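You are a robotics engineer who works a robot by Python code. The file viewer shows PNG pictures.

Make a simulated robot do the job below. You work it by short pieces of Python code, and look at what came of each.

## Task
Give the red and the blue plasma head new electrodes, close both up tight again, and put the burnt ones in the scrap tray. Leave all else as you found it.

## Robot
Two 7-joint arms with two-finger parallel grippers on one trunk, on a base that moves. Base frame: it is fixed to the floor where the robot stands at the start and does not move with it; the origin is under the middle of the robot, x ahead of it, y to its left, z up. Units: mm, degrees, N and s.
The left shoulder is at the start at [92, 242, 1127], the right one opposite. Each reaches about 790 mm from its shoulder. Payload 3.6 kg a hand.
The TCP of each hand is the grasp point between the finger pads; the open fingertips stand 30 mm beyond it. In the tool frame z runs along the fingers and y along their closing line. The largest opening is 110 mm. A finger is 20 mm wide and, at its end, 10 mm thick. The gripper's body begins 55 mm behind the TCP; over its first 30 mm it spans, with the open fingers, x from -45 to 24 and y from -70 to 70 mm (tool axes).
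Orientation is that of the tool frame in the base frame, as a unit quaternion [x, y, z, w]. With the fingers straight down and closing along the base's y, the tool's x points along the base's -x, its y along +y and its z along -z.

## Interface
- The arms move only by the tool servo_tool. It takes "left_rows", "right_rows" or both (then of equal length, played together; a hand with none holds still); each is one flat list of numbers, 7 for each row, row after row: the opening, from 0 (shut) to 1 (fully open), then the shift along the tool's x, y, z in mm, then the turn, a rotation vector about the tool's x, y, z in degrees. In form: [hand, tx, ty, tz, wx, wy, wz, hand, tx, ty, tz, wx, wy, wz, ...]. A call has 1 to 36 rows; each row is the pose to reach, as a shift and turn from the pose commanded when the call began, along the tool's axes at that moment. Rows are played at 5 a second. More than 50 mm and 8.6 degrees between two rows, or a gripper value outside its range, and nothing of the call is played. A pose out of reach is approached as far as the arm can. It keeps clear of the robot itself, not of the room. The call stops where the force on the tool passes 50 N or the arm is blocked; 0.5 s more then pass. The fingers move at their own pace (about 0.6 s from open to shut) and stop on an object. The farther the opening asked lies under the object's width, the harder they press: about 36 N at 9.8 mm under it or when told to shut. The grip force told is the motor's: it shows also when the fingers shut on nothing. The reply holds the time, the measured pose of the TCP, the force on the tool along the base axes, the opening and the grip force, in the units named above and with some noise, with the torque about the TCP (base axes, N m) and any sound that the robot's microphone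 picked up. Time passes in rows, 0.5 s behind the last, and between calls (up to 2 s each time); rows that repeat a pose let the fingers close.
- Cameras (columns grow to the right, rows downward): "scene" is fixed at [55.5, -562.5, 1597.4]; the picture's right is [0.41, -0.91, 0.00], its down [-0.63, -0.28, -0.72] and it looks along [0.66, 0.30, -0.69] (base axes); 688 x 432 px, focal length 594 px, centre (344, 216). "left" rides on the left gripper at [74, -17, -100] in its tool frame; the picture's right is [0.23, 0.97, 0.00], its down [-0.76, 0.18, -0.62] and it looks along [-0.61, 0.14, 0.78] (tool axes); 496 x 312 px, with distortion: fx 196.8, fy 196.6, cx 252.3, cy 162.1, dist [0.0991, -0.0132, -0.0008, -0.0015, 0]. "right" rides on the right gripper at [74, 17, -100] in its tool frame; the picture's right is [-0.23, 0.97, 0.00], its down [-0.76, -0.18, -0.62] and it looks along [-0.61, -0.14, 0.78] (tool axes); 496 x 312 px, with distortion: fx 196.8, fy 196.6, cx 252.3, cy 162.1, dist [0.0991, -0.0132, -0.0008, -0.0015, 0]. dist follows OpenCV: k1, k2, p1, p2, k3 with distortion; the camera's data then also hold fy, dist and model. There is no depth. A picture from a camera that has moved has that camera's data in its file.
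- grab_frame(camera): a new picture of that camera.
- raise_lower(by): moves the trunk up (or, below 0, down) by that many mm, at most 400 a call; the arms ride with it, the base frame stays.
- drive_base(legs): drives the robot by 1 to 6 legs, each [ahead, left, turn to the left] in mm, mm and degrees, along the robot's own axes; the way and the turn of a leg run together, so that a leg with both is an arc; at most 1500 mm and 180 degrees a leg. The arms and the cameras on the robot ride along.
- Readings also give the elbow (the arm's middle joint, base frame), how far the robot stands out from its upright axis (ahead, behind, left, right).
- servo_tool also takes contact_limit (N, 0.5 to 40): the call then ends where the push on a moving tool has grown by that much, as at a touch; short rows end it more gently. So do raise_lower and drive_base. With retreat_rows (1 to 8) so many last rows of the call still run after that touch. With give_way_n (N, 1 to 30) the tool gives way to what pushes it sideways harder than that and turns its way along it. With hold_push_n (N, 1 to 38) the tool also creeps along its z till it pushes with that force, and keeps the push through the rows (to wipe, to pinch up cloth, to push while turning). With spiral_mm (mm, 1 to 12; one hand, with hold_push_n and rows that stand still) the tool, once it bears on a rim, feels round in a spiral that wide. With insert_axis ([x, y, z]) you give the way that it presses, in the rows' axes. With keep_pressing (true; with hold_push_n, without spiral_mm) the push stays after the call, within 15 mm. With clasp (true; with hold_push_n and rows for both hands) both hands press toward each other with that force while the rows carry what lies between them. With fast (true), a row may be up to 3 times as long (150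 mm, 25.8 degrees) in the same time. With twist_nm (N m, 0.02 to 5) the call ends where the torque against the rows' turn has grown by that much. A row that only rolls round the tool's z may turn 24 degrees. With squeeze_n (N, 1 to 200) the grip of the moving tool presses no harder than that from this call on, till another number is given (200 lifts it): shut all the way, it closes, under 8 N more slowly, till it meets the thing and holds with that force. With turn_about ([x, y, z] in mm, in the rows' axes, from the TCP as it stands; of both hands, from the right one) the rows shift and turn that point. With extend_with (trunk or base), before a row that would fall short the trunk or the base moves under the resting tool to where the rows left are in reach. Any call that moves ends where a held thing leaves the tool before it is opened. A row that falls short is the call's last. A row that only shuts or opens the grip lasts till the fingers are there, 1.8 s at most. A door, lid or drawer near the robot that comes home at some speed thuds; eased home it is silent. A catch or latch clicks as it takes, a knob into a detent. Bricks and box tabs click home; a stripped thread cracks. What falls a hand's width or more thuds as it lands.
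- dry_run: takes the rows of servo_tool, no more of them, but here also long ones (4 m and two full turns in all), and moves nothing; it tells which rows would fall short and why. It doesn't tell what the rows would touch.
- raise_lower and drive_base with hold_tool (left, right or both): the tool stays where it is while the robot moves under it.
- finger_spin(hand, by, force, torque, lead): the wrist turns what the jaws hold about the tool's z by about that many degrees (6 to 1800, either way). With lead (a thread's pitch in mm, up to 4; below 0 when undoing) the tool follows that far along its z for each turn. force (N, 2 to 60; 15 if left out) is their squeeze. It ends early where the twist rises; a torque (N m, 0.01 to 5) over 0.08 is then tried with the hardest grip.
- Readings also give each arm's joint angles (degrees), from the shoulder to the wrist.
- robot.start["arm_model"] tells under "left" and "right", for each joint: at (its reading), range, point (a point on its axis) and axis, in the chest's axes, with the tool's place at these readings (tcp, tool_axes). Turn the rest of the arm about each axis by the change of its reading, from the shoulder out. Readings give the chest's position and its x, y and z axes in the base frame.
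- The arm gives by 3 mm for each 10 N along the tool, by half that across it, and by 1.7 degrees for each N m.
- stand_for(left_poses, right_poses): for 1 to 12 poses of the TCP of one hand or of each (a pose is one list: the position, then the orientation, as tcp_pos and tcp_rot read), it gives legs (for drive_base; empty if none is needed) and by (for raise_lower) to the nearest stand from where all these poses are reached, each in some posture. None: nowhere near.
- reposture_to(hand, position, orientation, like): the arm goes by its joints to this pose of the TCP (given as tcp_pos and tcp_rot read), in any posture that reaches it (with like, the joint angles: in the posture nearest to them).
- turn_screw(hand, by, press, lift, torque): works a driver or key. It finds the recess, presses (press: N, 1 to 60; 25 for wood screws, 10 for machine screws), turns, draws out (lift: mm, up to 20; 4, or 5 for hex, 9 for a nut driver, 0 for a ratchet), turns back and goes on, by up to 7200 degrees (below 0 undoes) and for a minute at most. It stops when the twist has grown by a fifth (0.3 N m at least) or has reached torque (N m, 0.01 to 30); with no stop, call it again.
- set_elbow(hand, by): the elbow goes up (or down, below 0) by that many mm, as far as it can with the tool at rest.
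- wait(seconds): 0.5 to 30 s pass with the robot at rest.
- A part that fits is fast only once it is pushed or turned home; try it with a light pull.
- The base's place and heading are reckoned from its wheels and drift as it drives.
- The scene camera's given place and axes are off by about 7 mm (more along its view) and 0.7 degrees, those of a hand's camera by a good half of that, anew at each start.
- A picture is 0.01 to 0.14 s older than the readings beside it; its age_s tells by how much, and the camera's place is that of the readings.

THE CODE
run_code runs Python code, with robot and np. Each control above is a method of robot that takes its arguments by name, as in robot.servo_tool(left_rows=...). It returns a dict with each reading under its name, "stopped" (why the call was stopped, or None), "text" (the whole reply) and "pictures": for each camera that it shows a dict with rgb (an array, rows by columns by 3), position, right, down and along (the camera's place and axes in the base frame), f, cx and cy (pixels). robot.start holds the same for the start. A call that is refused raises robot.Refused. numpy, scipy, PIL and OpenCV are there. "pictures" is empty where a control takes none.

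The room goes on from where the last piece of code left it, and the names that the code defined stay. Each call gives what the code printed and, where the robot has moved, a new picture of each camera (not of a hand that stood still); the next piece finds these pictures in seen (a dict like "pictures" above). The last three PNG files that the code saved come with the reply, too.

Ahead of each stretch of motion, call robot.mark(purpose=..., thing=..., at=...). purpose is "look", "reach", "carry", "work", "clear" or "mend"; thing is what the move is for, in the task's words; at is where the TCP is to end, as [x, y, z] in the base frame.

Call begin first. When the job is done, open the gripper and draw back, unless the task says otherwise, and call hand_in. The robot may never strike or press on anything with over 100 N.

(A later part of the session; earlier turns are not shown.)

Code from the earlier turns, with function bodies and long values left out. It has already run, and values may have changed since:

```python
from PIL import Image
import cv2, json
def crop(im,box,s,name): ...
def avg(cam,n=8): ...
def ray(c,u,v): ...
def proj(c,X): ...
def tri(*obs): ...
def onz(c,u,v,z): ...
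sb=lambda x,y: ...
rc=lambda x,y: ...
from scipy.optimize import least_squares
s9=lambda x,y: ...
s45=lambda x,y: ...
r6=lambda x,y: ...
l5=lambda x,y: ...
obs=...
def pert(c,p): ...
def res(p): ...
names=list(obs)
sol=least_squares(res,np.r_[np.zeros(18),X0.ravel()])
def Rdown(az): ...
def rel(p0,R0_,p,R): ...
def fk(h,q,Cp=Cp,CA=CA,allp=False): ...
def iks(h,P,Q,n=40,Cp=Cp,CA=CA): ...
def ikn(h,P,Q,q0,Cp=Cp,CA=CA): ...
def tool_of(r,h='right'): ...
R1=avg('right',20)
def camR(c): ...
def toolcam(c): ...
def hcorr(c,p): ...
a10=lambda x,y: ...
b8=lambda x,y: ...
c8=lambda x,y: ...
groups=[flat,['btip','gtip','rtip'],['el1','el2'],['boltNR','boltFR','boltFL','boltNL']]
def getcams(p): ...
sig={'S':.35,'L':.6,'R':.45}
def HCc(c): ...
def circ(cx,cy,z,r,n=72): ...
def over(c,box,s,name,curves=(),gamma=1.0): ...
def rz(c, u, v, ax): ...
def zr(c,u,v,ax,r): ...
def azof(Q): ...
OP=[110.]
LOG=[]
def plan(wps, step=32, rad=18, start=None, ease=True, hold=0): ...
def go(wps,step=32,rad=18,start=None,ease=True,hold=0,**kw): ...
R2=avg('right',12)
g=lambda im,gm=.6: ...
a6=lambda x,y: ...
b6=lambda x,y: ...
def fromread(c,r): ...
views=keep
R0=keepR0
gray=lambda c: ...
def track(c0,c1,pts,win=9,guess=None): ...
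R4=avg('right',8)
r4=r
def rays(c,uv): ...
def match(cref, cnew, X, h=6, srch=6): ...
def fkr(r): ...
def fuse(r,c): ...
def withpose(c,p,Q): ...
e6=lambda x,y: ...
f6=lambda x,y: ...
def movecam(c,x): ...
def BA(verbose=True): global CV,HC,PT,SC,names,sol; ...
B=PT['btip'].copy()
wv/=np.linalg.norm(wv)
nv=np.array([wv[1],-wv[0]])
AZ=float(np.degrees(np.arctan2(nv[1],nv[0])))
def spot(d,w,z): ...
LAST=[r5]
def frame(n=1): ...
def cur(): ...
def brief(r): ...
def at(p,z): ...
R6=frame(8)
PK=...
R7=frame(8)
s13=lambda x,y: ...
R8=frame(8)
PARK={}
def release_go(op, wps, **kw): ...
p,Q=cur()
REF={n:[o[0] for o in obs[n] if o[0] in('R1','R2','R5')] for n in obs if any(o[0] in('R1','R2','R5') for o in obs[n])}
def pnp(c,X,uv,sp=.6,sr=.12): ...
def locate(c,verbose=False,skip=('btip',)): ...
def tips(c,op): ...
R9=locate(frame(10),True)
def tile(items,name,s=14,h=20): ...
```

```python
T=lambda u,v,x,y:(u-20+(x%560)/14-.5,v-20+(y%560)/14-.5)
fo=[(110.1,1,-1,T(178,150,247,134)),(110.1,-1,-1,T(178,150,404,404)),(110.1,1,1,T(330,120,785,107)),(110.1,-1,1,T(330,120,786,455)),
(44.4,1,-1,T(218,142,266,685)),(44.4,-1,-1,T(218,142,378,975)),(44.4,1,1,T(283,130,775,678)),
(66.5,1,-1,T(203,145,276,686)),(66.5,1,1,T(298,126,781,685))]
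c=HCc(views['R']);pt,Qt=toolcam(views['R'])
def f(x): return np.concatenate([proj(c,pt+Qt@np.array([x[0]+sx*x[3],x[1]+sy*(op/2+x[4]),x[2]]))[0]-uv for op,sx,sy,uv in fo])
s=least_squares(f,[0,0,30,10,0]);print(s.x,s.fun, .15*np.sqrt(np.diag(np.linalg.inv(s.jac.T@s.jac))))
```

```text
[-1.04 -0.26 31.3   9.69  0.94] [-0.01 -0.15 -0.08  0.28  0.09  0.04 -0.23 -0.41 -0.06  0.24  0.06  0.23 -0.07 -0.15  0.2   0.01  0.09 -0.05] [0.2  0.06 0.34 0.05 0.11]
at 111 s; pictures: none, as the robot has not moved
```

```python
import inspect
def addview(k,c,skip=('btip',)):
    cc=locate(c);c0=HCc(cc);views[k]=c
    for n in REF:
        if n in skip or (PT[n]-c0['position'])@c0['along']<30:continue
        ms=[m for m in(match(CV[j],c0,PT[n],h=5,srch=3) for j in REF[n]) if m]
        if ms:
            m=max(ms,key=lambda m:m[1])
            if m[1]>.88 and np.linalg.norm(m[0]-proj(c0,PT[n])[0])<1: obs[n].append((k,*m[0]))
def BA(verbose=True):
    global sol,PT,HC,SC,names,CV
    names=list(obs);hv=[k for k in views if k[0]=='R'];n0=21+6*len(hv)
    X0=np.array([PT[n] if n in PT else tri(*[(views[c],u,v) for c,u,v in obs[n]])[0] for n in names])
    pt,Qt=toolcam(views['R'])
    def cams(p):
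        cs={k:(pert(c,p[:6]) if k[0]=='S' else pert(c,p[12:18])) for k,c in views.items() if k[0]!='R'}
        for i,k in enumerate(hv): cs[k]=hcorr(movecam(views[k],p[21+6*i:27+6*i]),p[6:12])
        return cs
    byv={k:(np.array([i for i,n in enumerate(names) for o in obs[n] if o[0]==k]),np.array([o[1:] for n in names for o in obs[n] if o[0]==k])) for k in views}
    gi=[[names.index(n) for n in g] for g in groups]
    def res(p):
        cs=cams(p);X=p[n0:].reshape(-1,3);r=[]
        for k,(ii,uv) in byv.items():
            if len(ii): r.append(((proj(cs[k],X[ii])-uv)/sig.get(k,.2)).ravel())
        for i,s in enumerate([1,.55,.55]): r+=[p[6*i:6*i+3]/(5*s),p[6*i+3:6*i+6]/(.45*s)]
        r.append((p[21:n0].reshape(-1,6)/np.array([.45,.45,.45,.09,.09,.09])).ravel())
        for g_ in gi: z=X[g_,2];r.append((z-z.mean())/.2)
        cf=hcorr(views['R'],p[6:12])
        for op,sx,sy,uv in fo: r.append((proj(cf,pt+Qt@np.array([sx*(10+p[18]),sy*(op/2+p[20]),30+p[19]]))[0]-uv)/.25)
        r.append([p[18]/1,p[19]/.5,p[20]/2])
        return np.concatenate(r)
    sol=least_squares(res,np.r_[np.zeros(n0),X0.ravel()],loss='soft_l1',f_scale=1.5)
    sd=np.sqrt(np.diag(np.linalg.inv(sol.jac.T@sol.jac)))
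    PT=dict(zip(names,sol.x[n0:].reshape(-1,3)));HC=sol.x[6:12];SC=sol.x[:6];CV=cams(sol.x)
    print(sol.x[:18].reshape(3,6),sd[6:12],sol.x[18:21],np.sqrt(np.mean(sol.fun**2)));print(dict(zip(hv,sol.x[21:n0].reshape(-1,6).round(2).tolist())))
    print({n:PT[n].round(2).tolist() for n in('btip','gtip','rtip','el1','el2','k1','plate_nr','strip')})
    if verbose:
      for i,n in enumerate(names):print(n,PT[n],sd[n0+3*i:n0+3+3*i],[(c,(proj(CV[c],PT[n])[0]-[u,v]).round(1).tolist()) for c,u,v in obs[n]])
addview('R9',frame(10))
addview('R4',withpose(R4,*fuse(r4,R4)))
addview('R7',R7)
BA(False)
```

```text
located 15 of 15 tcp [ 591.28 -306.65 1015.18] shift [0.03 0.09 0.6 ] rot [ 0.11 -0.06 -0.09] rms 0.09
located 12 of 12 tcp [ 591.46 -306.43  981.49] shift [-0.34  0.06  0.19] rot [-0.07 -0.03 -0.02] rms 0.12
not located 2
[[-5.95 -3.34 -3.1   0.23  0.5  -0.28]
 [ 0.74  1.7  -0.89  0.23  0.26 -0.09]
 [ 5.72  1.14  0.63  0.22 -0.35  0.12]] [0.33 0.21 0.64 0.08 0.07 0.07] [-0.32  0.03  0.89] 0.6927476483835968
{'R': [0.08, -0.09, 0.1, -0.06, -0.02, 0.02], 'R1': [-0.02, 0.03, -0.1, 0.03, 0.0, -0.01], 'R2': [0.4, -0.19, -0.42, -0.12, -0.0, -0.02], 'R5': [-0.24, -0.12, 0.18, 0.05, -0.01, 0.08], 'R9': [0.09, 0.26, 0.35, 0.07, -0.02, -0.06], 'R4': [-0.37, 0.11, -0.12, -0.05, -0.0, -0.0], 'R7': [-0.0, 0.0, -0.0, -0.0, -0.0, -0.0]}
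{'btip': [591.99, -306.92, 998.92], 'gtip': [623.44, -217.61, 998.69], 'rtip': [655.07, -128.17, 998.82], 'el1': [540.43, -421.6, 921.59], 'el2': [503.96, -525.02, 921.67], 'k1': [591.37, -370.41, 880.99], 'plate_nr': [528.15, -341.4, 890.96], 'strip': [533.99, -392.88, 887.59]}
at 111 s; pictures: none, as the robot has not moved
```

```python
B=PT['btip'].copy();RD=PT['rtip'].copy();ZT=881.0
def grip(sq,d=(0,0,0)):
    p,Q=cur();sh=list(Q.T@np.array(d,float))
    r=robot.servo_tool(right_rows=[0]+sh+[0,0,0]+[0]+sh+[0,0,0],squeeze_n=sq);OP[0]=0;brief(r);return r
robot.mark(purpose='carry',thing='shield of the blue plasma head',at=list(at(PK['shield'],919)))
r=grip(12,(.6,-.2,-.3))
G={};G['shield']=locate(frame(10))
```

```text
t 112.6 stop None | tcp [ 591.49 -307.54 1013.88] az -19.8 tilt [0.07 0.48] | F [-1.5, 0.3, 0.4] T [0.01, 0.04, 0.01] open 28.2 grip 10.5 j [113, 44, -95, 76, -121, 116, 13]
located 15 of 16 tcp [ 591.25 -307.37 1014.18] shift [-0.25  0.17  0.3 ] rot [0.06 0.01 0.02] rms 0.14
at 113 s; pictures: scene, right
```

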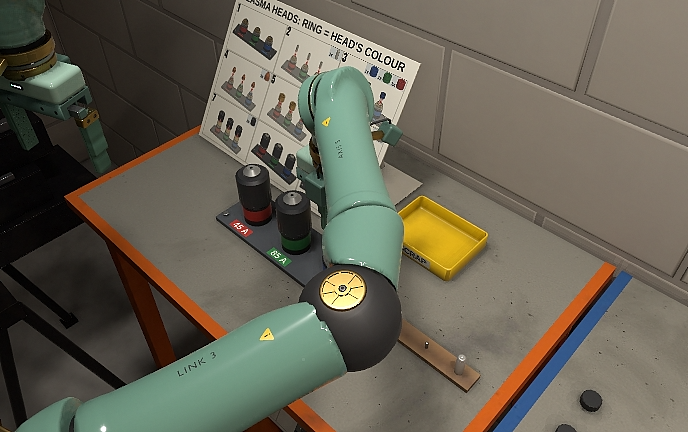

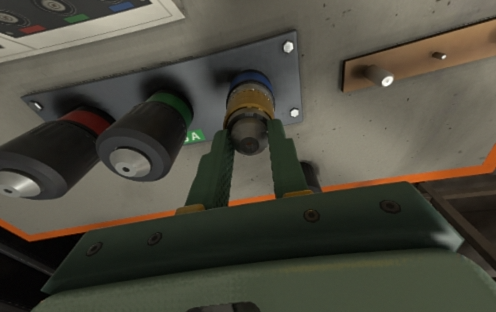

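```python
p,Q=cur()
r=go([(at(p,1058),AZ,0),(at(PK['shield'],1045),AZ,0),(at(PK['shield'],932),AZ,0)],rad=14,step=32)
R10=frame(8);S3=avg('scene',12);Sc=pert(S3,SC)
over(Sc,(305,210,375,295),13,'b.png',[circ(B[0],B[1],976.5,17.5)],.8)
p,Q=cur()
over(HCc(R10),(180,60,330,190),7,'a.png',[circ(p[0],p[1],p[2]-1014.2+z,r_) for z,r_ in [(998.9,7),(983,17.5),(976.6,17.5)]],.7)
```

```text
t 115.2 stop None | tcp [ 482.13 -343.29  931.31] az -19.3 tilt [-0.01 -0.02] | F [-0.3, -0.9, -0.3] T [-0.01, 0.02, -0.02] open 27.7 grip 10.7 j [108, 66, -98, 108, -122, 105, 28]
at 115 s; pictures: scene, right, b.png, a.png
```

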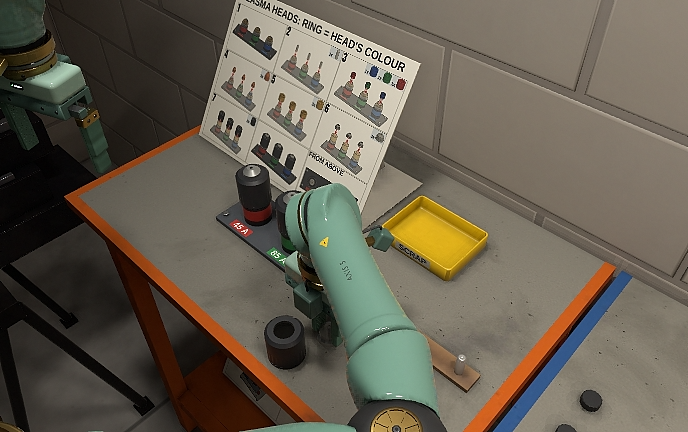

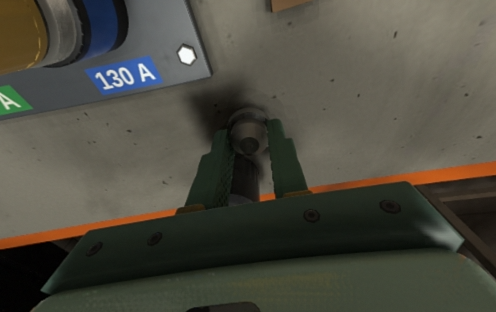

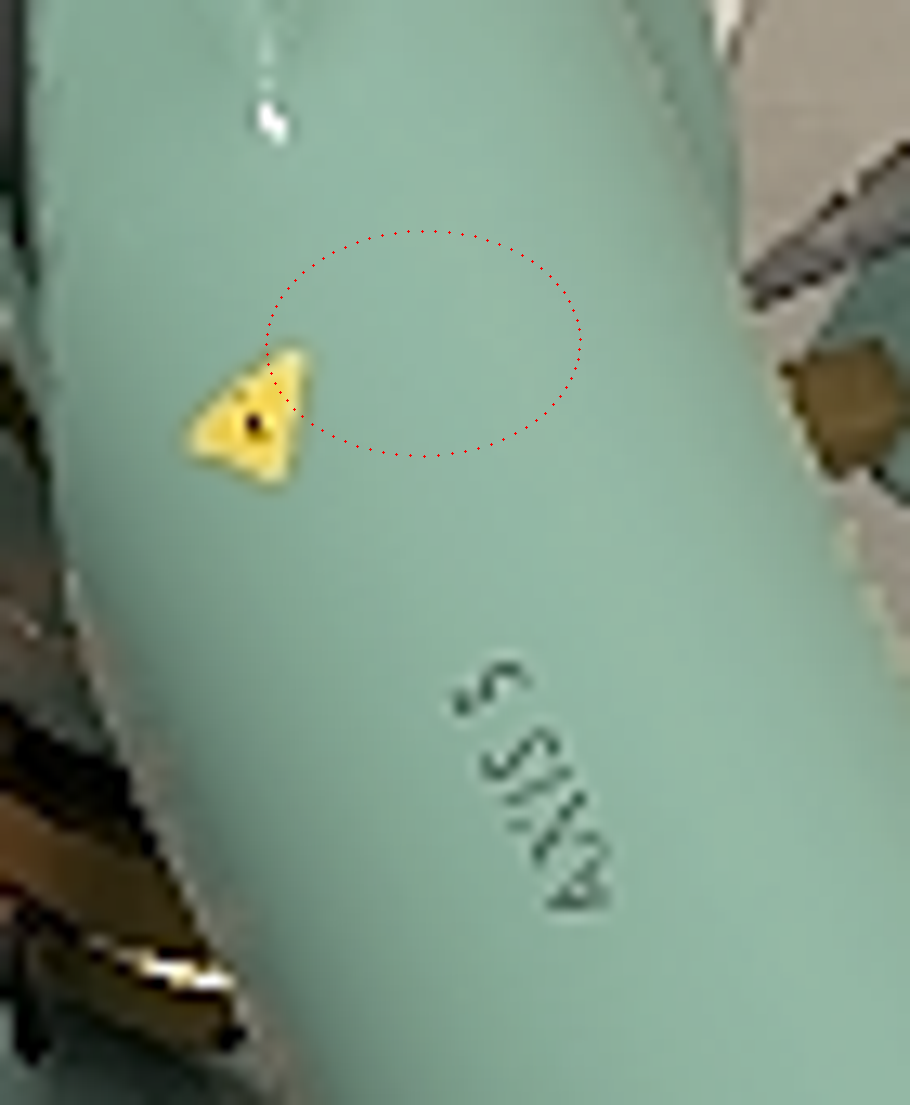

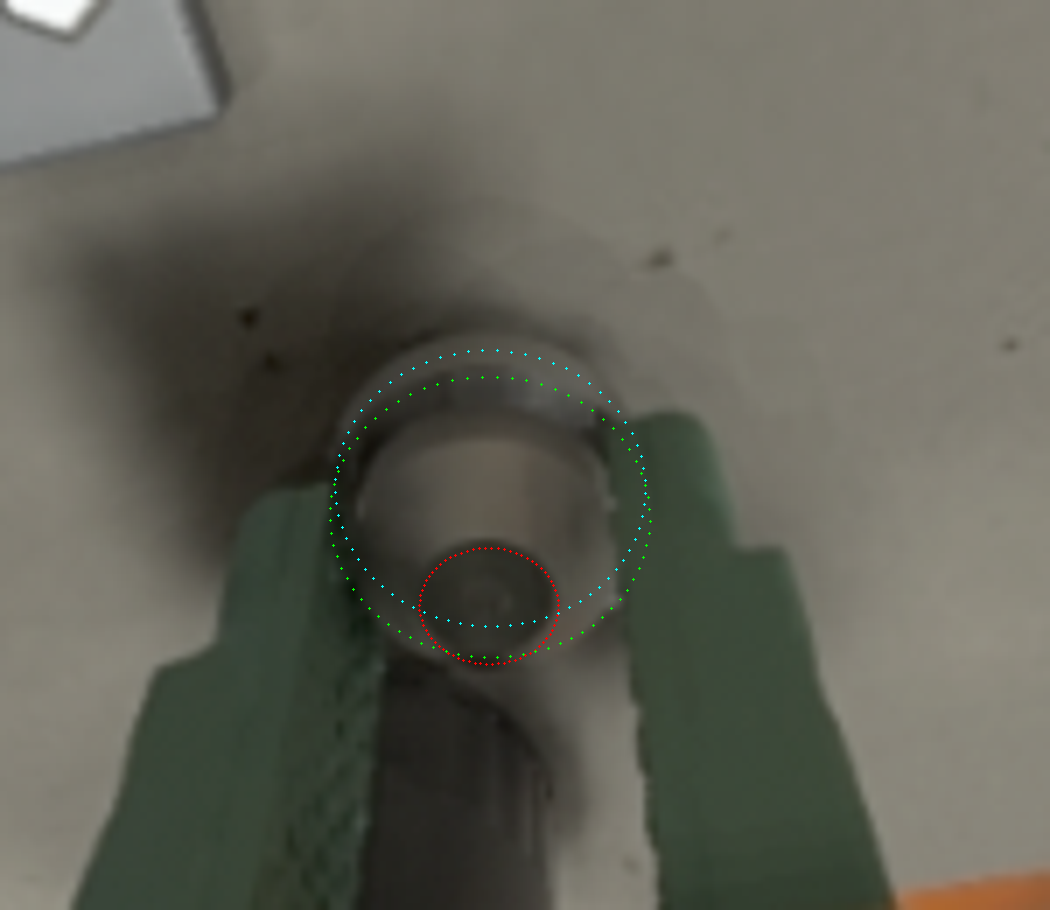

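```python
r=go([(at(PK['shield'],911.5),AZ,0)],step=2.2,ease=False,contact_limit=2.5)
R11=frame(8)
```

```text
t 117.4 stop stopped in row 8 (right hand): the force on the tool changed by as much as was asked; the commanded pose now lies on the row's line, as far along as the tool got | tcp [ 481.18 -342.03  918.22] az -19.3 tilt [ 0.04 -0.08] | F [0.1, 0.7, -0.2] T [0.0, -0.01, 0.0] open 27.7 grip 10.2 j [106, 66, -98, 108, -122, 103, 30]
   >> ["stopped in row 8 (right hand): the force on the tool changed by as much as was asked; the commanded pose now lies on the row's line, as far along as the tool got"]
at 117 s; pictures: scene, right
```

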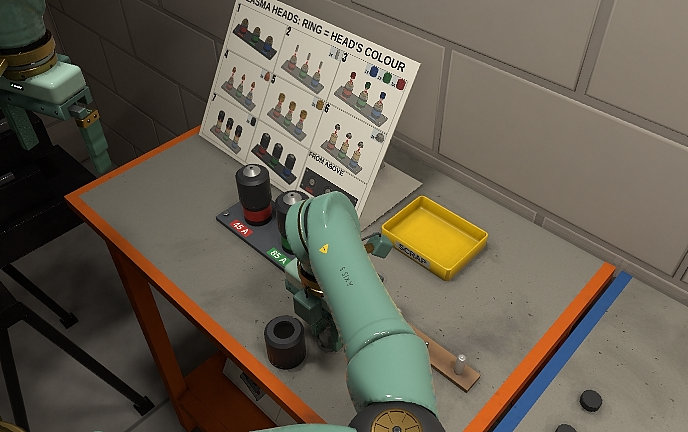

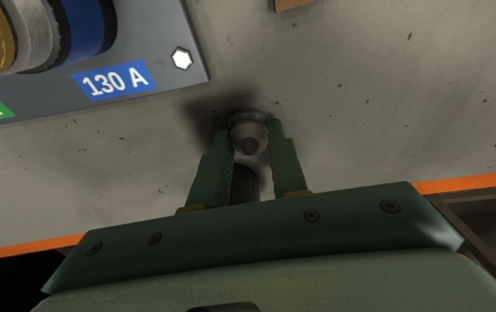

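```python
PARK['shield']=cur();p,Q=cur()
robot.mark(purpose='reach',thing='inner cap of the blue plasma head',at=list(at(B,980)))
r=release_go(42,[(at(p,1035),AZ,46),(at(B,1052),AZ,56),(at(B,980),AZ,56)],step=36,rad=25)
R12=locate(frame(10))
over(HCc(R12),(170,70,340,210),7,'a.png',[circ(B[0],B[1],z,r_) for z,r_ in [(976.6,17.5),(973.5,21.3),(944,21.3)]],.7)
```

```text
t 120.6 stop None | tcp [ 593.02 -308.87  980.63] az -19.8 tilt [ 0.01 -0.26] | F [0.1, 0.1, -0.4] T [-0.02, 0.0, 0.0] open 56.3 grip 0.1 j [110, 44, -95, 78, -121, 112, 16]
located 13 of 13 tcp [ 591.16 -307.98  981.  ] shift [-1.86  0.89  0.38] rot [-0.09 -0.03 -0.01] rms 0.11
at 121 s; pictures: scene, right, a.png
```

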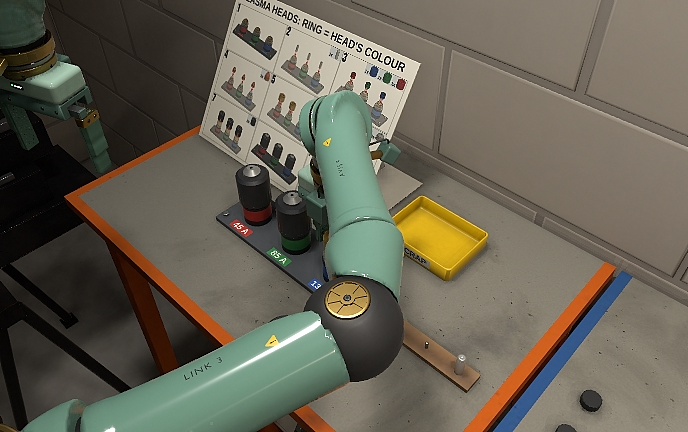

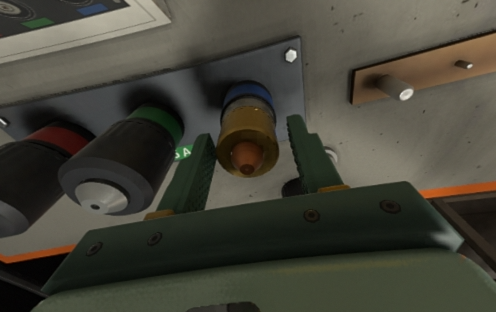

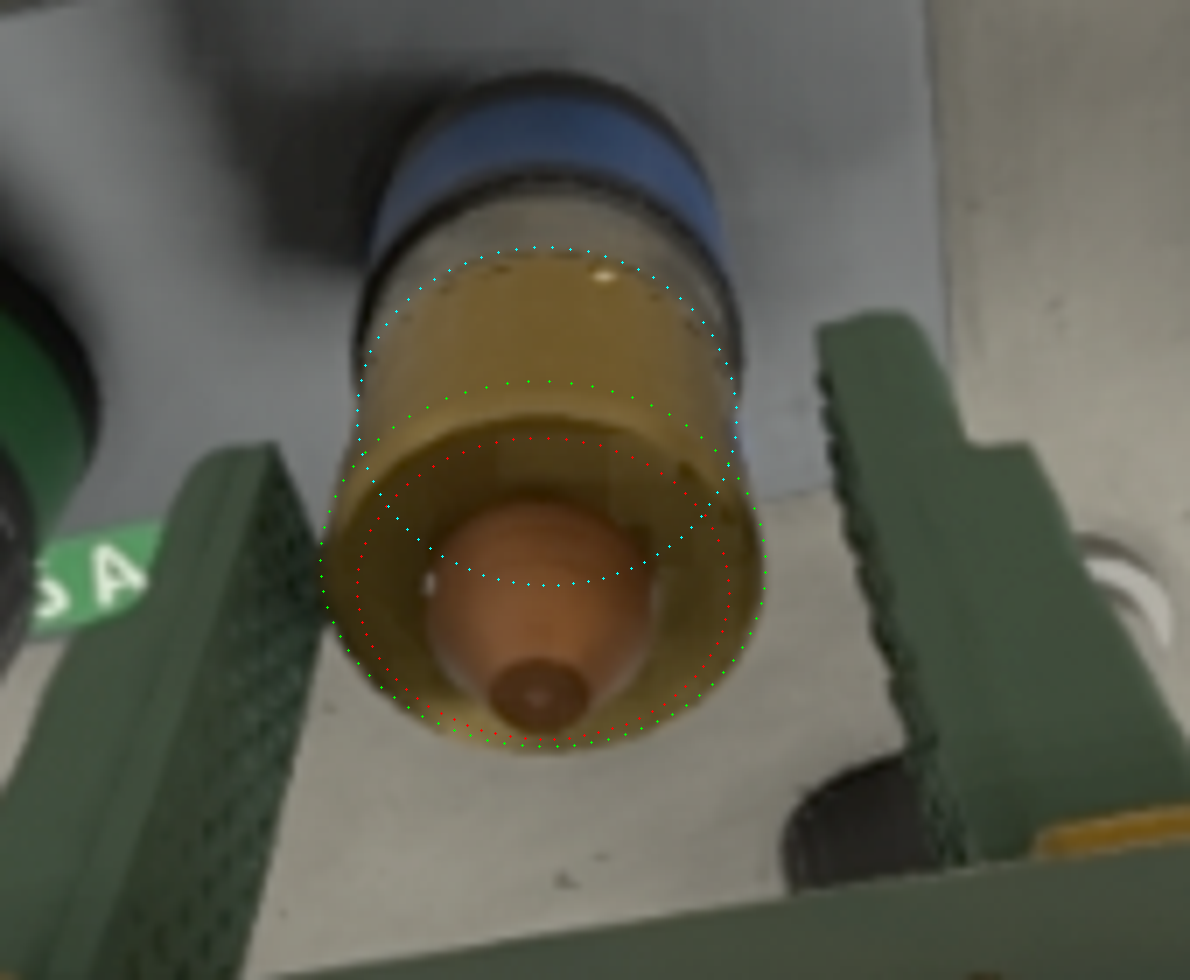

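```python
# automatic map of bench specks, to locate the hand camera anywhere over the bench
def benchmask(X):
    d=(X[:,:2]-B[:2])@nv;w=(X[:,:2]-B[:2])@wv
    ok=(d>-172)&(d<230)&(w>-270)&(w<420)
    ok&=~((d>-56)&(d<52)&(w>-62)&(w<250))
    ok&=~((d>-34)&(d<14)&(w>-262)&(w<-92))
    ok&=~((d>75)&(w>-145))
    return ok
NS=[0]
def specks(key,cc,maxr=330):
    c=HCc(cc);CV[key]=c;G_=gray(c).astype(np.float32)
    d=(cv2.GaussianBlur(G_,(0,0),3)-cv2.GaussianBlur(G_,(0,0),.9))/cv2.GaussianBlur(G_,(0,0),3)
    mx=(d==cv2.dilate(d,np.ones((7,7))))&(d>.055);vs,us=np.nonzero(mx);n=0
    for u,v in zip(us,vs):
        if not(9<u<486 and 9<v<300):continue
        pa=c['rgb'][v-7:v+8,u-7:u+8].astype(float);ring=np.r_[pa[0],pa[-1],pa[:,0],pa[:,-1]];m=ring.mean(0)
        if ring.mean(1).std()>.09*m.mean() or m.mean()<60 or not(1.03<m[0]/m[2]<1.3 and .98<m[0]/m[1]<1.12):continue
        sub=lambda a,b,c_:(a-c_)/(2*(a-2*b+c_))
        X=onz(c,u+sub(*d[v,u-1:u+2]),v+sub(*d[v-1:v+2,u]),ZT)
        if not benchmask(X[None])[0] or np.linalg.norm(X-c['position'])>maxr:continue
        near=[k for k in REF if np.linalg.norm(MAP(k)-X)<3]
        if near: continue
        NS[0]+=1;k='s%d'%NS[0];SP[k]=X;REF[k]=[key];n+=1
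    print('new specks',n,'all',len(REF))
SP={}
def MAP(n): return SP[n] if n in SP else PT[n]
def locate(c,verbose=False,skip=('btip','el1','el2','rtip'),quiet=False):
    X=[];U=[];used=[];c0=HCc(c)
    for n in REF:
        x=MAP(n)
        if n in skip or (x-c0['position'])@c0['along']<30:continue
        best=None
        for k in REF[n]:
            m=match(CV[k],c0,x,h=5,srch=5)
            if m and (best is None or m[1]>best[1]): best=m
        if best and best[1]>.8: X.append(x);U.append(best[0]);used.append(n)
    if len(X)<3:
        print('not located',len(X));return c
    X=np.array(X);U=np.array(U);x,e=pnp(c,X,U,.9,.13)
    for th in(1.5,.6):
        ok=np.linalg.norm(proj(HCc(movecam(c,x)),X)-U,axis=1)<th
        if ok.sum()>=3: x,e=pnp(c,X[ok],U[ok],.9,.13)
    cc=movecam(c,x);p,Q=toolcam(cc)
    if not quiet: print('   located',ok.sum(),'of',len(X),'tcp',p,'az %.1f'%azof(Q),'tilt',np.degrees(Q[:2,2]),'shift',x[:3],'rms %.2f'%e)
    if verbose: print([(n,(proj(HCc(cc),x_)[0]-u).round(1).tolist()) for n,x_,u in zip(used,X,U)])
    return cc
for k,c in(('m12',R12),('m9',locate(R9))): specks(k,c)
for k in('R5','R2','R1'): 
    cc=locate(views[k]);specks('m'+k,cc,400)
for k,c in(('m11',R11),('m10',R10),('m8',R8),('m6',R6)):
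    cc=locate(c);specks(k,cc)
```

```text
located 14 of 15 tcp [ 591.26 -306.6  1014.93] az -19.8 tilt [-0.07  0.31] shift [-0.    0.09 -0.25] rms 0.10
new specks 7 all 33
new specks 2 all 35
   located 21 of 21 tcp [ 591.97 -306.58  986.91] az 146.9 tilt [-0.74 -0.34] shift [-0.25 -0.06  0.14] rms 0.13
new specks 5 all 40
   located 19 of 19 tcp [ 592.03 -305.84  975.7 ] az -19.0 tilt [-0.17 -0.23] shift [ 0.37 -0.16 -0.41] rms 0.06
new specks 3 all 43
   located 28 of 29 tcp [ 587.03 -309.28 1110.08] az -19.0 tilt [0.04 0.04] shift [-0.05  0.04 -0.11] rms 0.07
new specks 0 all 43
   located 8 of 10 tcp [ 480.87 -342.13  919.1 ] az -19.3 tilt [ 0.02 -0.01] shift [-0.3  -0.1   0.87] rms 0.19
new specks 15 all 58
   located 27 of 30 tcp [ 480.85 -342.84  932.03] az -19.4 tilt [-0.02 -0.05] shift [-1.28  0.44  0.71] rms 0.13
new specks 2 all 60
   located 3 of 4 tcp [ 441.2  -296.27  924.77] az 71.0 tilt [-0.06  0.01] shift [ 0.51 -0.5   0.14] rms 0.10
new specks 2 all 62
   located 8 of 8 tcp [ 432.11 -292.63  941.79] az 71.2 tilt [-0.18 -0.12] shift [ 0.34 -0.43  1.42] rms 0.11
new specks 0 all 62
at 121 s; pictures: none, as the robot has not moved
```

```python
NOW=[R12]
def cur(): return toolcam(NOW[0])
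def brief(r):
    LAST[0]=r;NOW[0]=locate(frame(8),quiet=True);p,Q=cur();LOG.append((r,p,Q))
    print('t',r['t'],'stop',(r['stopped'] or '')[:60],'| tcp',p.round(2),'(fused',toolcam(frame())[0].round(1),') az %.1f'%azof(Q),'tilt',np.degrees(Q[:2,2]).round(2),'| F',r.get('right_mean force',r['right_contact_force']),'T',r['right_torque'],'open',r['right_opening'],'grip',r['right_grasp_force'],'j',np.round(r['right_joint angles']).astype(int).tolist())
    keys=('t:','left_','right_','trunk','robot x','stands','chest','right joints','stopped in')
    ex=[l for l in r['text'].split('\n') if not l.startswith(keys)]
    if ex: print('   >>',ex)
robot.mark(purpose='work',thing='inner cap of the blue plasma head',at=list(at(B,981)))
p,Q=cur()
r=grip(200,at(B,p[2])-p)
r=robot.servo_tool(right_rows=[0,0,0,0,0,0,-2, 0,0,0,0,0,0,-4, 0,0,0,0,0,0,-5]);brief(r)
```

```text
t 121.6 stop  | tcp [ 591.67 -306.73  981.05] (fused [ 593.8 -307.5  980.5] ) az -19.7 tilt [ 0.01 -0.28] | F [1.9, -1.8, 0.2] T [0.04, 0.0, 0.05] open 42.6 grip 36.6 j [110, 44, -95, 78, -121, 112, 16]
t 122.5 stop  | tcp [ 591.64 -306.69  981.12] (fused [ 593.5 -307.3  981.1] ) az -15.8 tilt [ 0.05 -0.26] | F [0.6, -3.3, 0.5] T [-0.01, -0.02, -0.35] open 42.6 grip 35.4 j [110, 44, -96, 78, -121, 112, 12]
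at 122 s; pictures: scene, right
```

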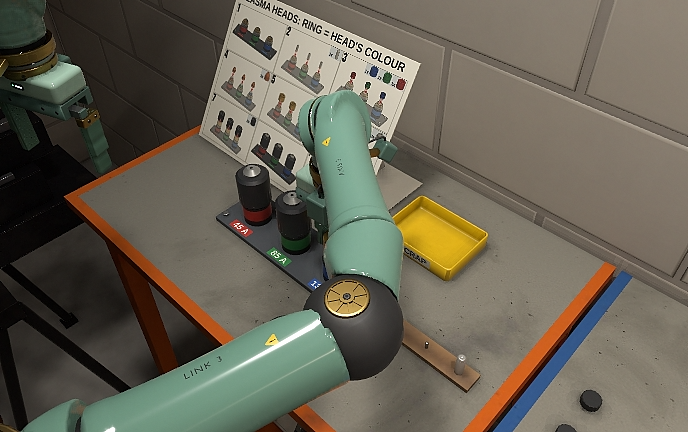

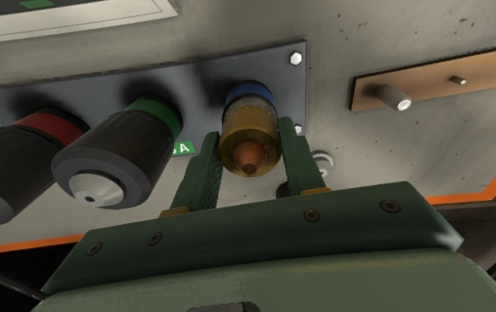

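```python
GT={'inner':cur()}
r=robot.finger_spin(hand='right',by=-1800,force=20,torque=1.0,lead=-1.5);brief(r)
R13=NOW[0]
over(HCc(R13),(170,70,340,210),7,'a.png',[circ(B[0],B[1],z,r_) for z,r_ in [(973.5+8,21.3),(944+8,21.3)]],.7)
```

```text
t 183.2 stop  | tcp [ 591.26 -306.98  983.77] (fused [ 592.9 -307.5  983.3] ) az 144.8 tilt [-0.14 -0.13] | F [-0.15, 0.05, 0.41] T [-0.03, 0.0, -0.03] open 64.6 grip 0.0 j [120, 43, -111, 77, -107, 103, -145]
   >> ['fingers rolled: -880.0', 'strokes: 6']
at 183 s; pictures: scene, right, a.png
```

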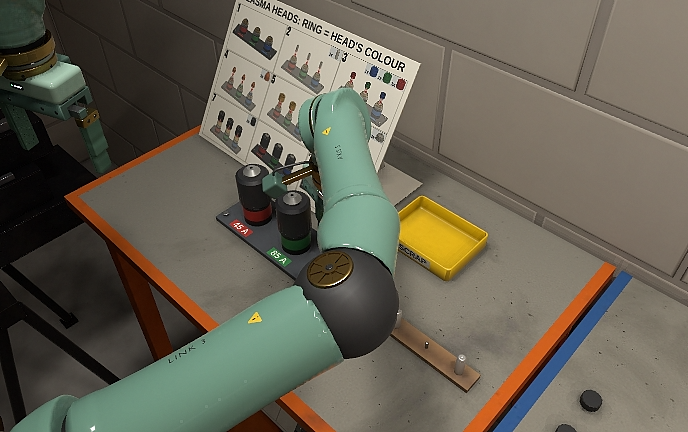

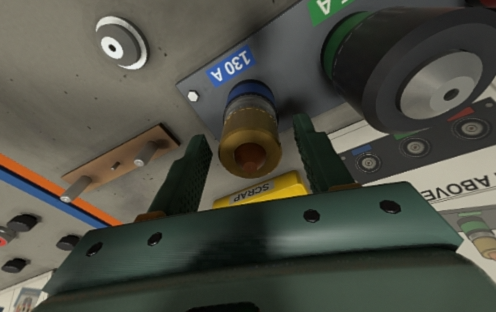

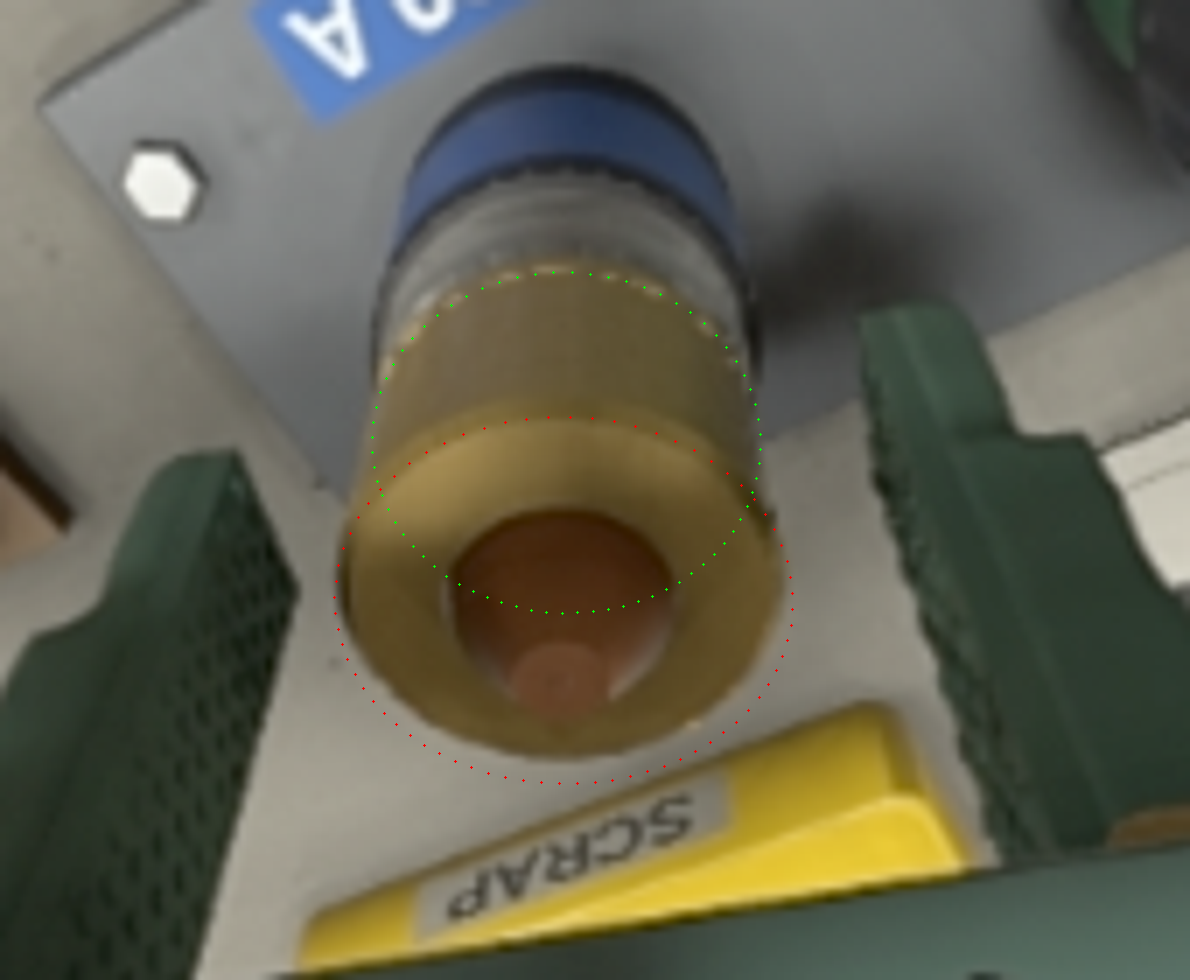

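```python
r=robot.finger_spin(hand='right',by=-900,force=15,torque=1.0,lead=-1.5);brief(r)
R14=NOW[0]
over(HCc(R14),(170,70,340,210),7,'a.png',[circ(B[0],B[1],z,r_) for z,r_ in [(973.5+8,21.3),(944+8,21.3)]],.7)
```

```text
t 226.7 stop it has come off its thread and is still held | tcp [ 592.9  -307.3   990.09] (fused [ 594.9 -307.8  989.8] ) az 145.3 tilt [0.07 0.25] | F [-0.5, 0.7, -1.0] T [-0.01, 0.0, 0.03] open 41.9 grip 14.6 j [121, 42, -111, 77, -107, 103, -146]
   >> ['fingers rolled: -540.0', 'strokes: 4', 'stopped: it has come off its thread and is still held']
at 227 s; pictures: scene, right, a.png
```

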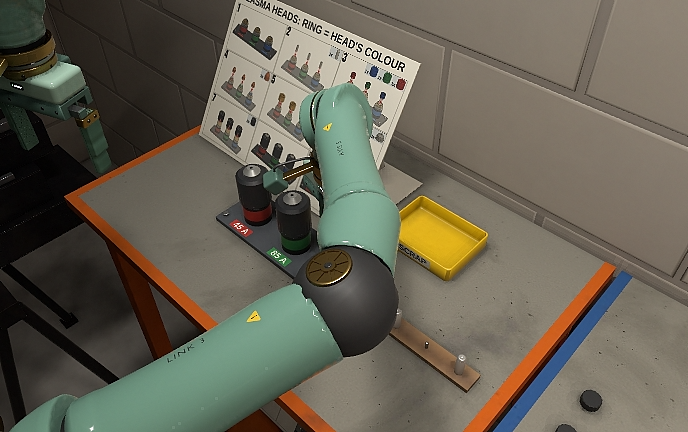

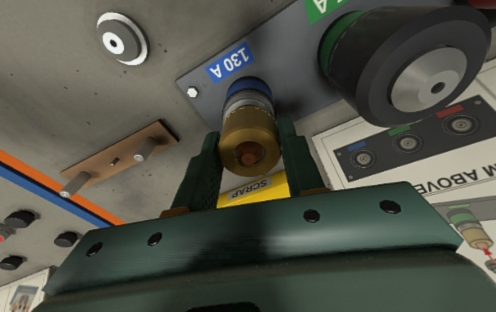

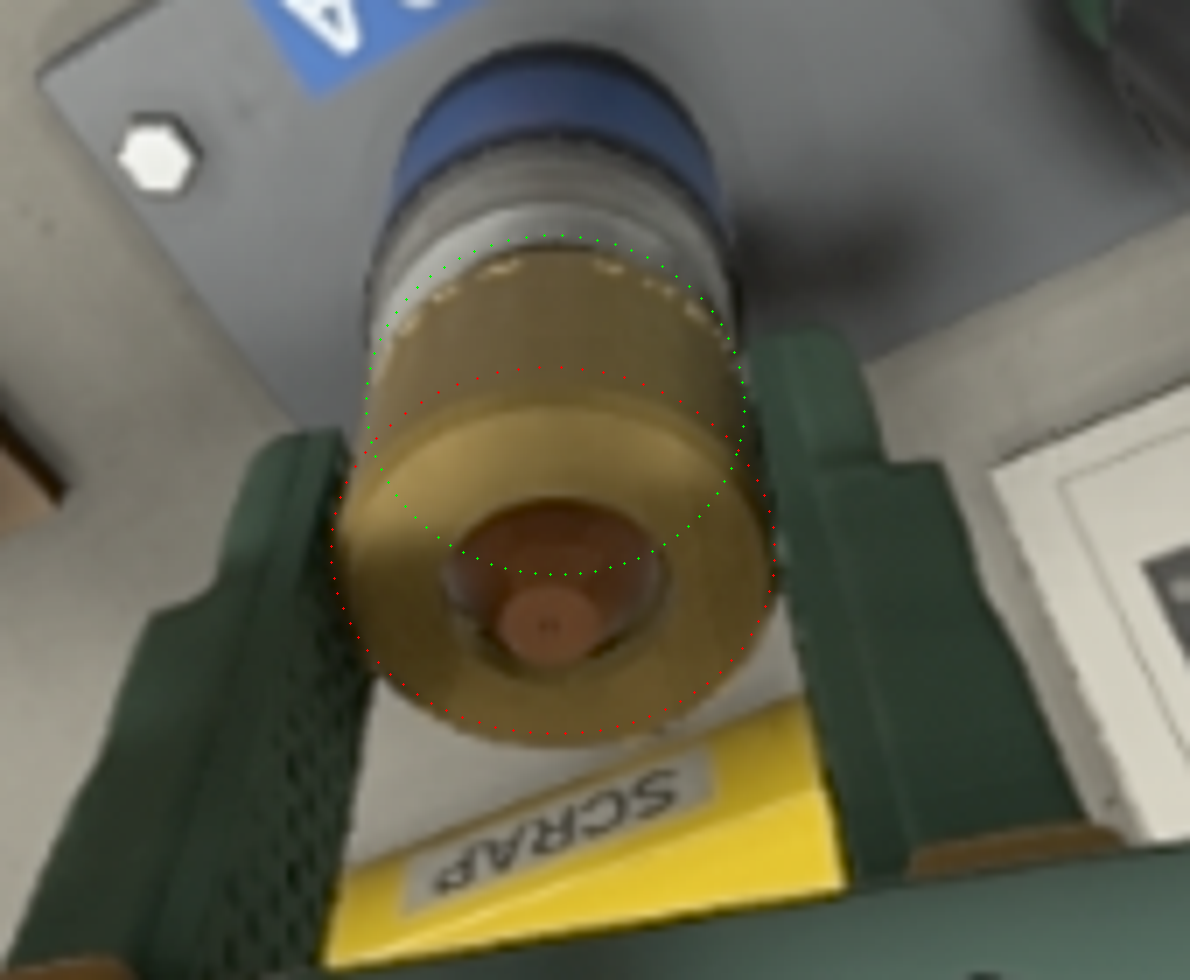

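```python
def setdown(P,az,zexp,over_=6,lim=2.5,step=2.0):
    return go([(at(P,zexp-over_),az,0)],step=step,ease=False,contact_limit=lim)
p,Q=cur()
robot.mark(purpose='carry',thing='inner cap of the blue plasma head',at=list(at(PK['inner'],918)))
r=go([(at(p+[-.5,.2,0],1060),145,0),(at(PK['inner'],1045),85,0),(at(PK['inner'],924),71,0)],rad=14,step=36,squeeze_n=15)
S4=avg('scene',12);Sc=pert(S4,SC)
over(Sc,(305,210,375,295),13,'b.png',[],.8)
p,Q=cur()
r=setdown(p,71,917)
specks('m15',NOW[0])
```

```text
t 230.3 stop  | tcp [ 464.46 -218.53  924.92] (fused [ 464.9 -219.   924.3] ) az 70.3 tilt [-0.22  0.14] | F [0.1, 0.7, -2.4] T [0.01, 0.0, -0.01] open 41.9 grip 14.1 j [110, 50, -102, 115, -118, 99, -37]
t 232.0 stop stopped in row 6 (right hand): the force on the tool changed | tcp [ 465.37 -219.04  915.92] (fused [ 466.1 -218.6  916.7] ) az 71.1 tilt [ 0.05 -0.44] | F [0.4, 0.1, -2.3] T [-0.01, -0.03, 0.0] open 41.9 grip 14.4 j [109, 50, -102, 115, -119, 99, -37]
new specks 0 all 62
at 232 s; pictures: scene, right, b.png
```

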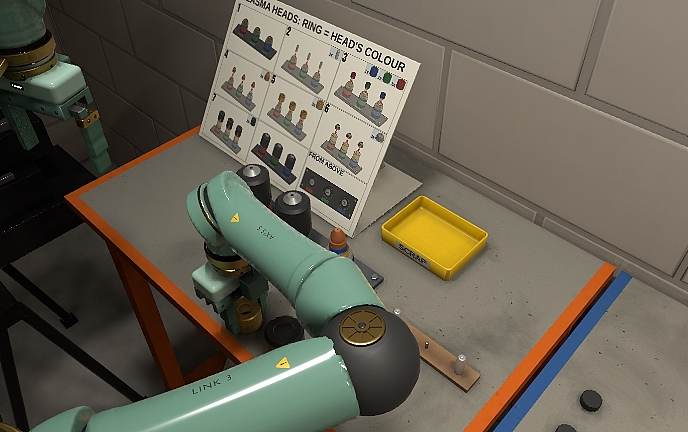

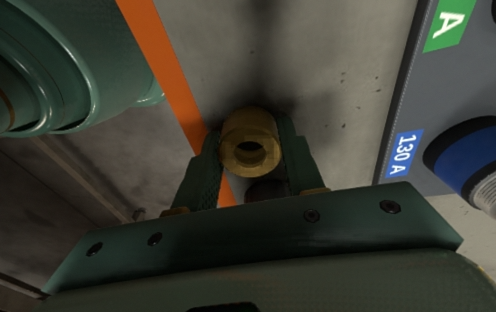

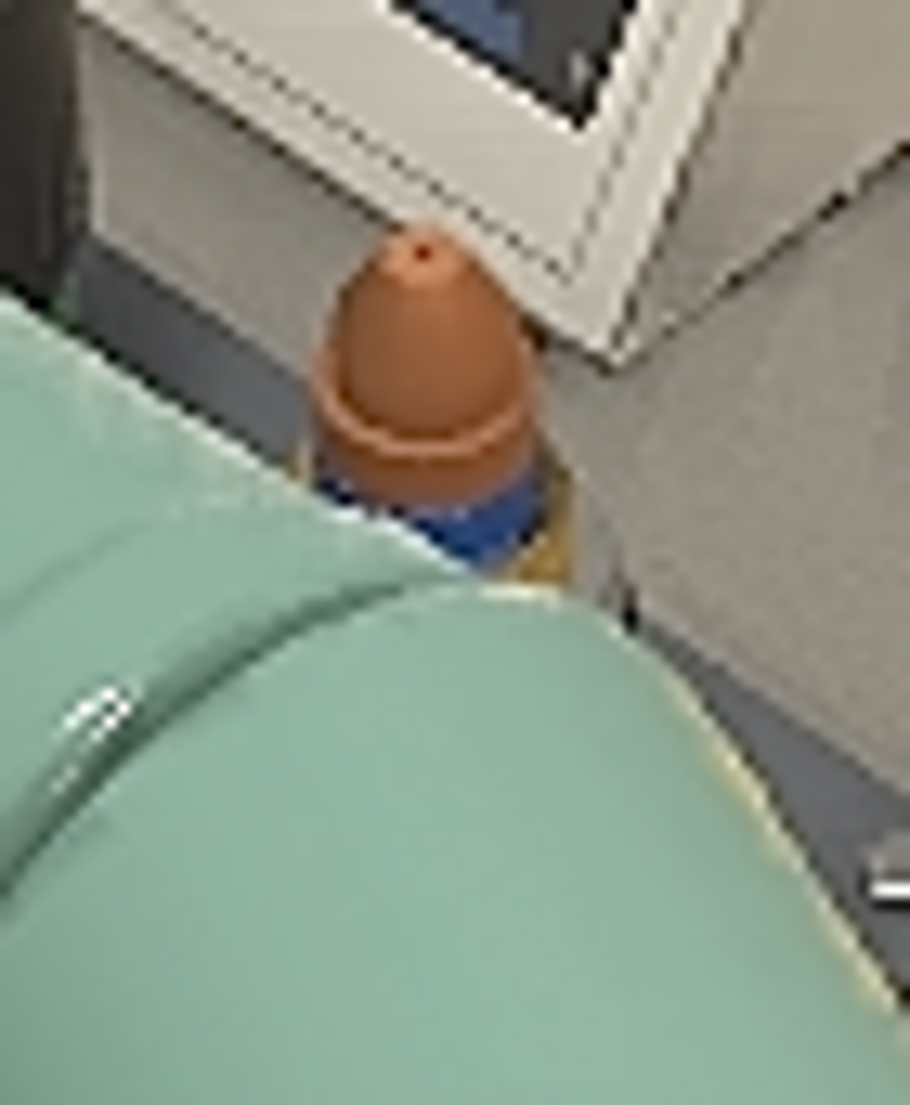

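```python
print('tip',rz(Sc,*s13(421,251),B))
for x,y in [(311,375),(541,375),(332,350),(523,350),(315,450),(540,450),(575,510)]: print(rz(Sc,*s13(x,y),B))
for x,y,r_ in [(425,432,10.5),(425,452,12.7),(425,510,12.7),(430,575,12.7)]: print(r_,zr(Sc,*s13(x,y),B,r_)[0])
c=HCc(R14);print(rz(c,170+549/7-.5,70+626/7-.5,B));c=HCc(R12);print(rz(c,170+538/7-.5,70+697/7-.5,B))
over(Sc,(315,215,365,265),18,'b.png',[circ(B[0],B[1],z,r_) for z,r_ in [(991.5,4.5),(971.5,12.7),(963,12.7)]],.8)
```

```text
tip (0.07, 990.9)
(12.7, 971.9)
(13.08, 971.0)
(10.25, 975.7)
(11.09, 975.0)
(12.55, 959.6)
(12.91, 958.8)
(16.85, 948.9)
10.5 972.9
12.7 972.0
12.7 962.6
12.7 951.9
(0.38, 990.6)
(0.34, 990.7)
at 232 s; pictures: b.png
```

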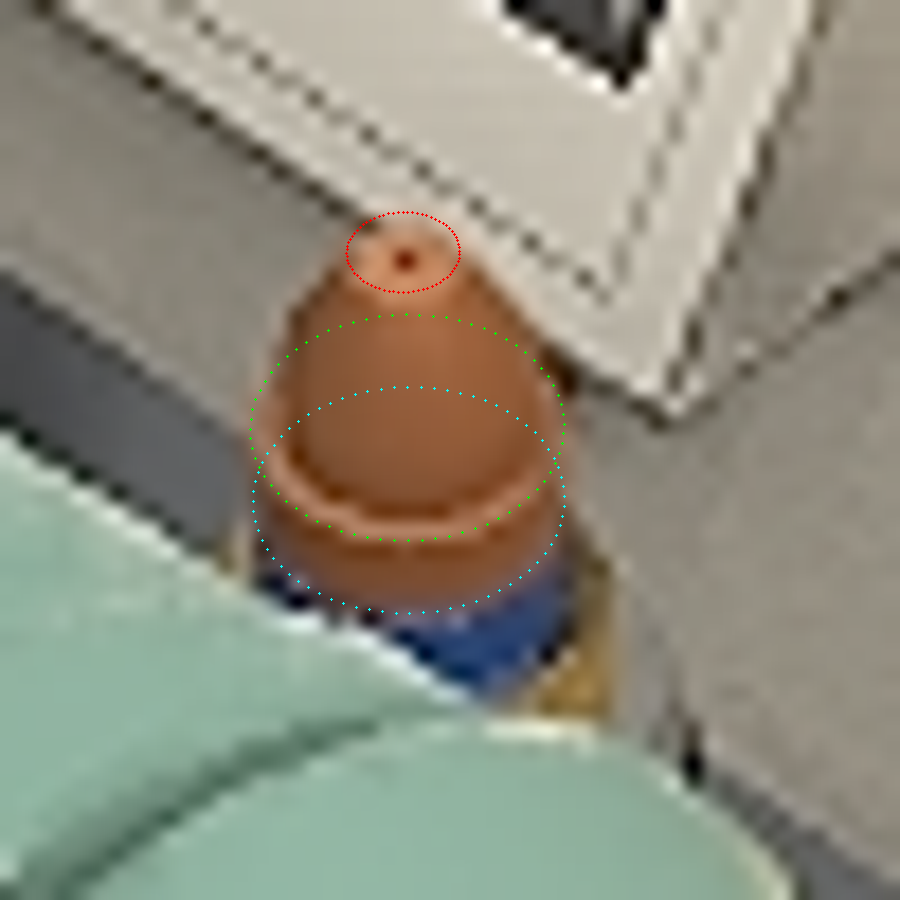

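```python
PARK['inner']=cur();p,Q=cur()
robot.mark(purpose='reach',thing='nozzle of the blue plasma head',at=list(at(B,995)))
r=release_go(56,[(at(p,1020),66,52),(at(B,1048),AZ,38),(at(B,995),AZ,38)],step=36,rad=22)
R16=NOW[0]
over(HCc(R16),(190,70,320,190),8,'a.png',[circ(B[0],B[1],z,r_) for z,r_ in [(990.8,4.5),(972,12.7),(962.7,12.7),(952,12.7)]],.7)
```

```text
t 236.6 stop  | tcp [ 590.32 -305.3   996.31] (fused [ 591.9 -305.8  995. ] ) az -19.2 tilt [0.35 0.55] | F [-0.5, -0.1, 0.4] T [0.0, -0.02, -0.03] open 39.0 grip 0.1 j [112, 44, -95, 78, -120, 114, 15]
at 237 s; pictures: scene, right, a.png
```

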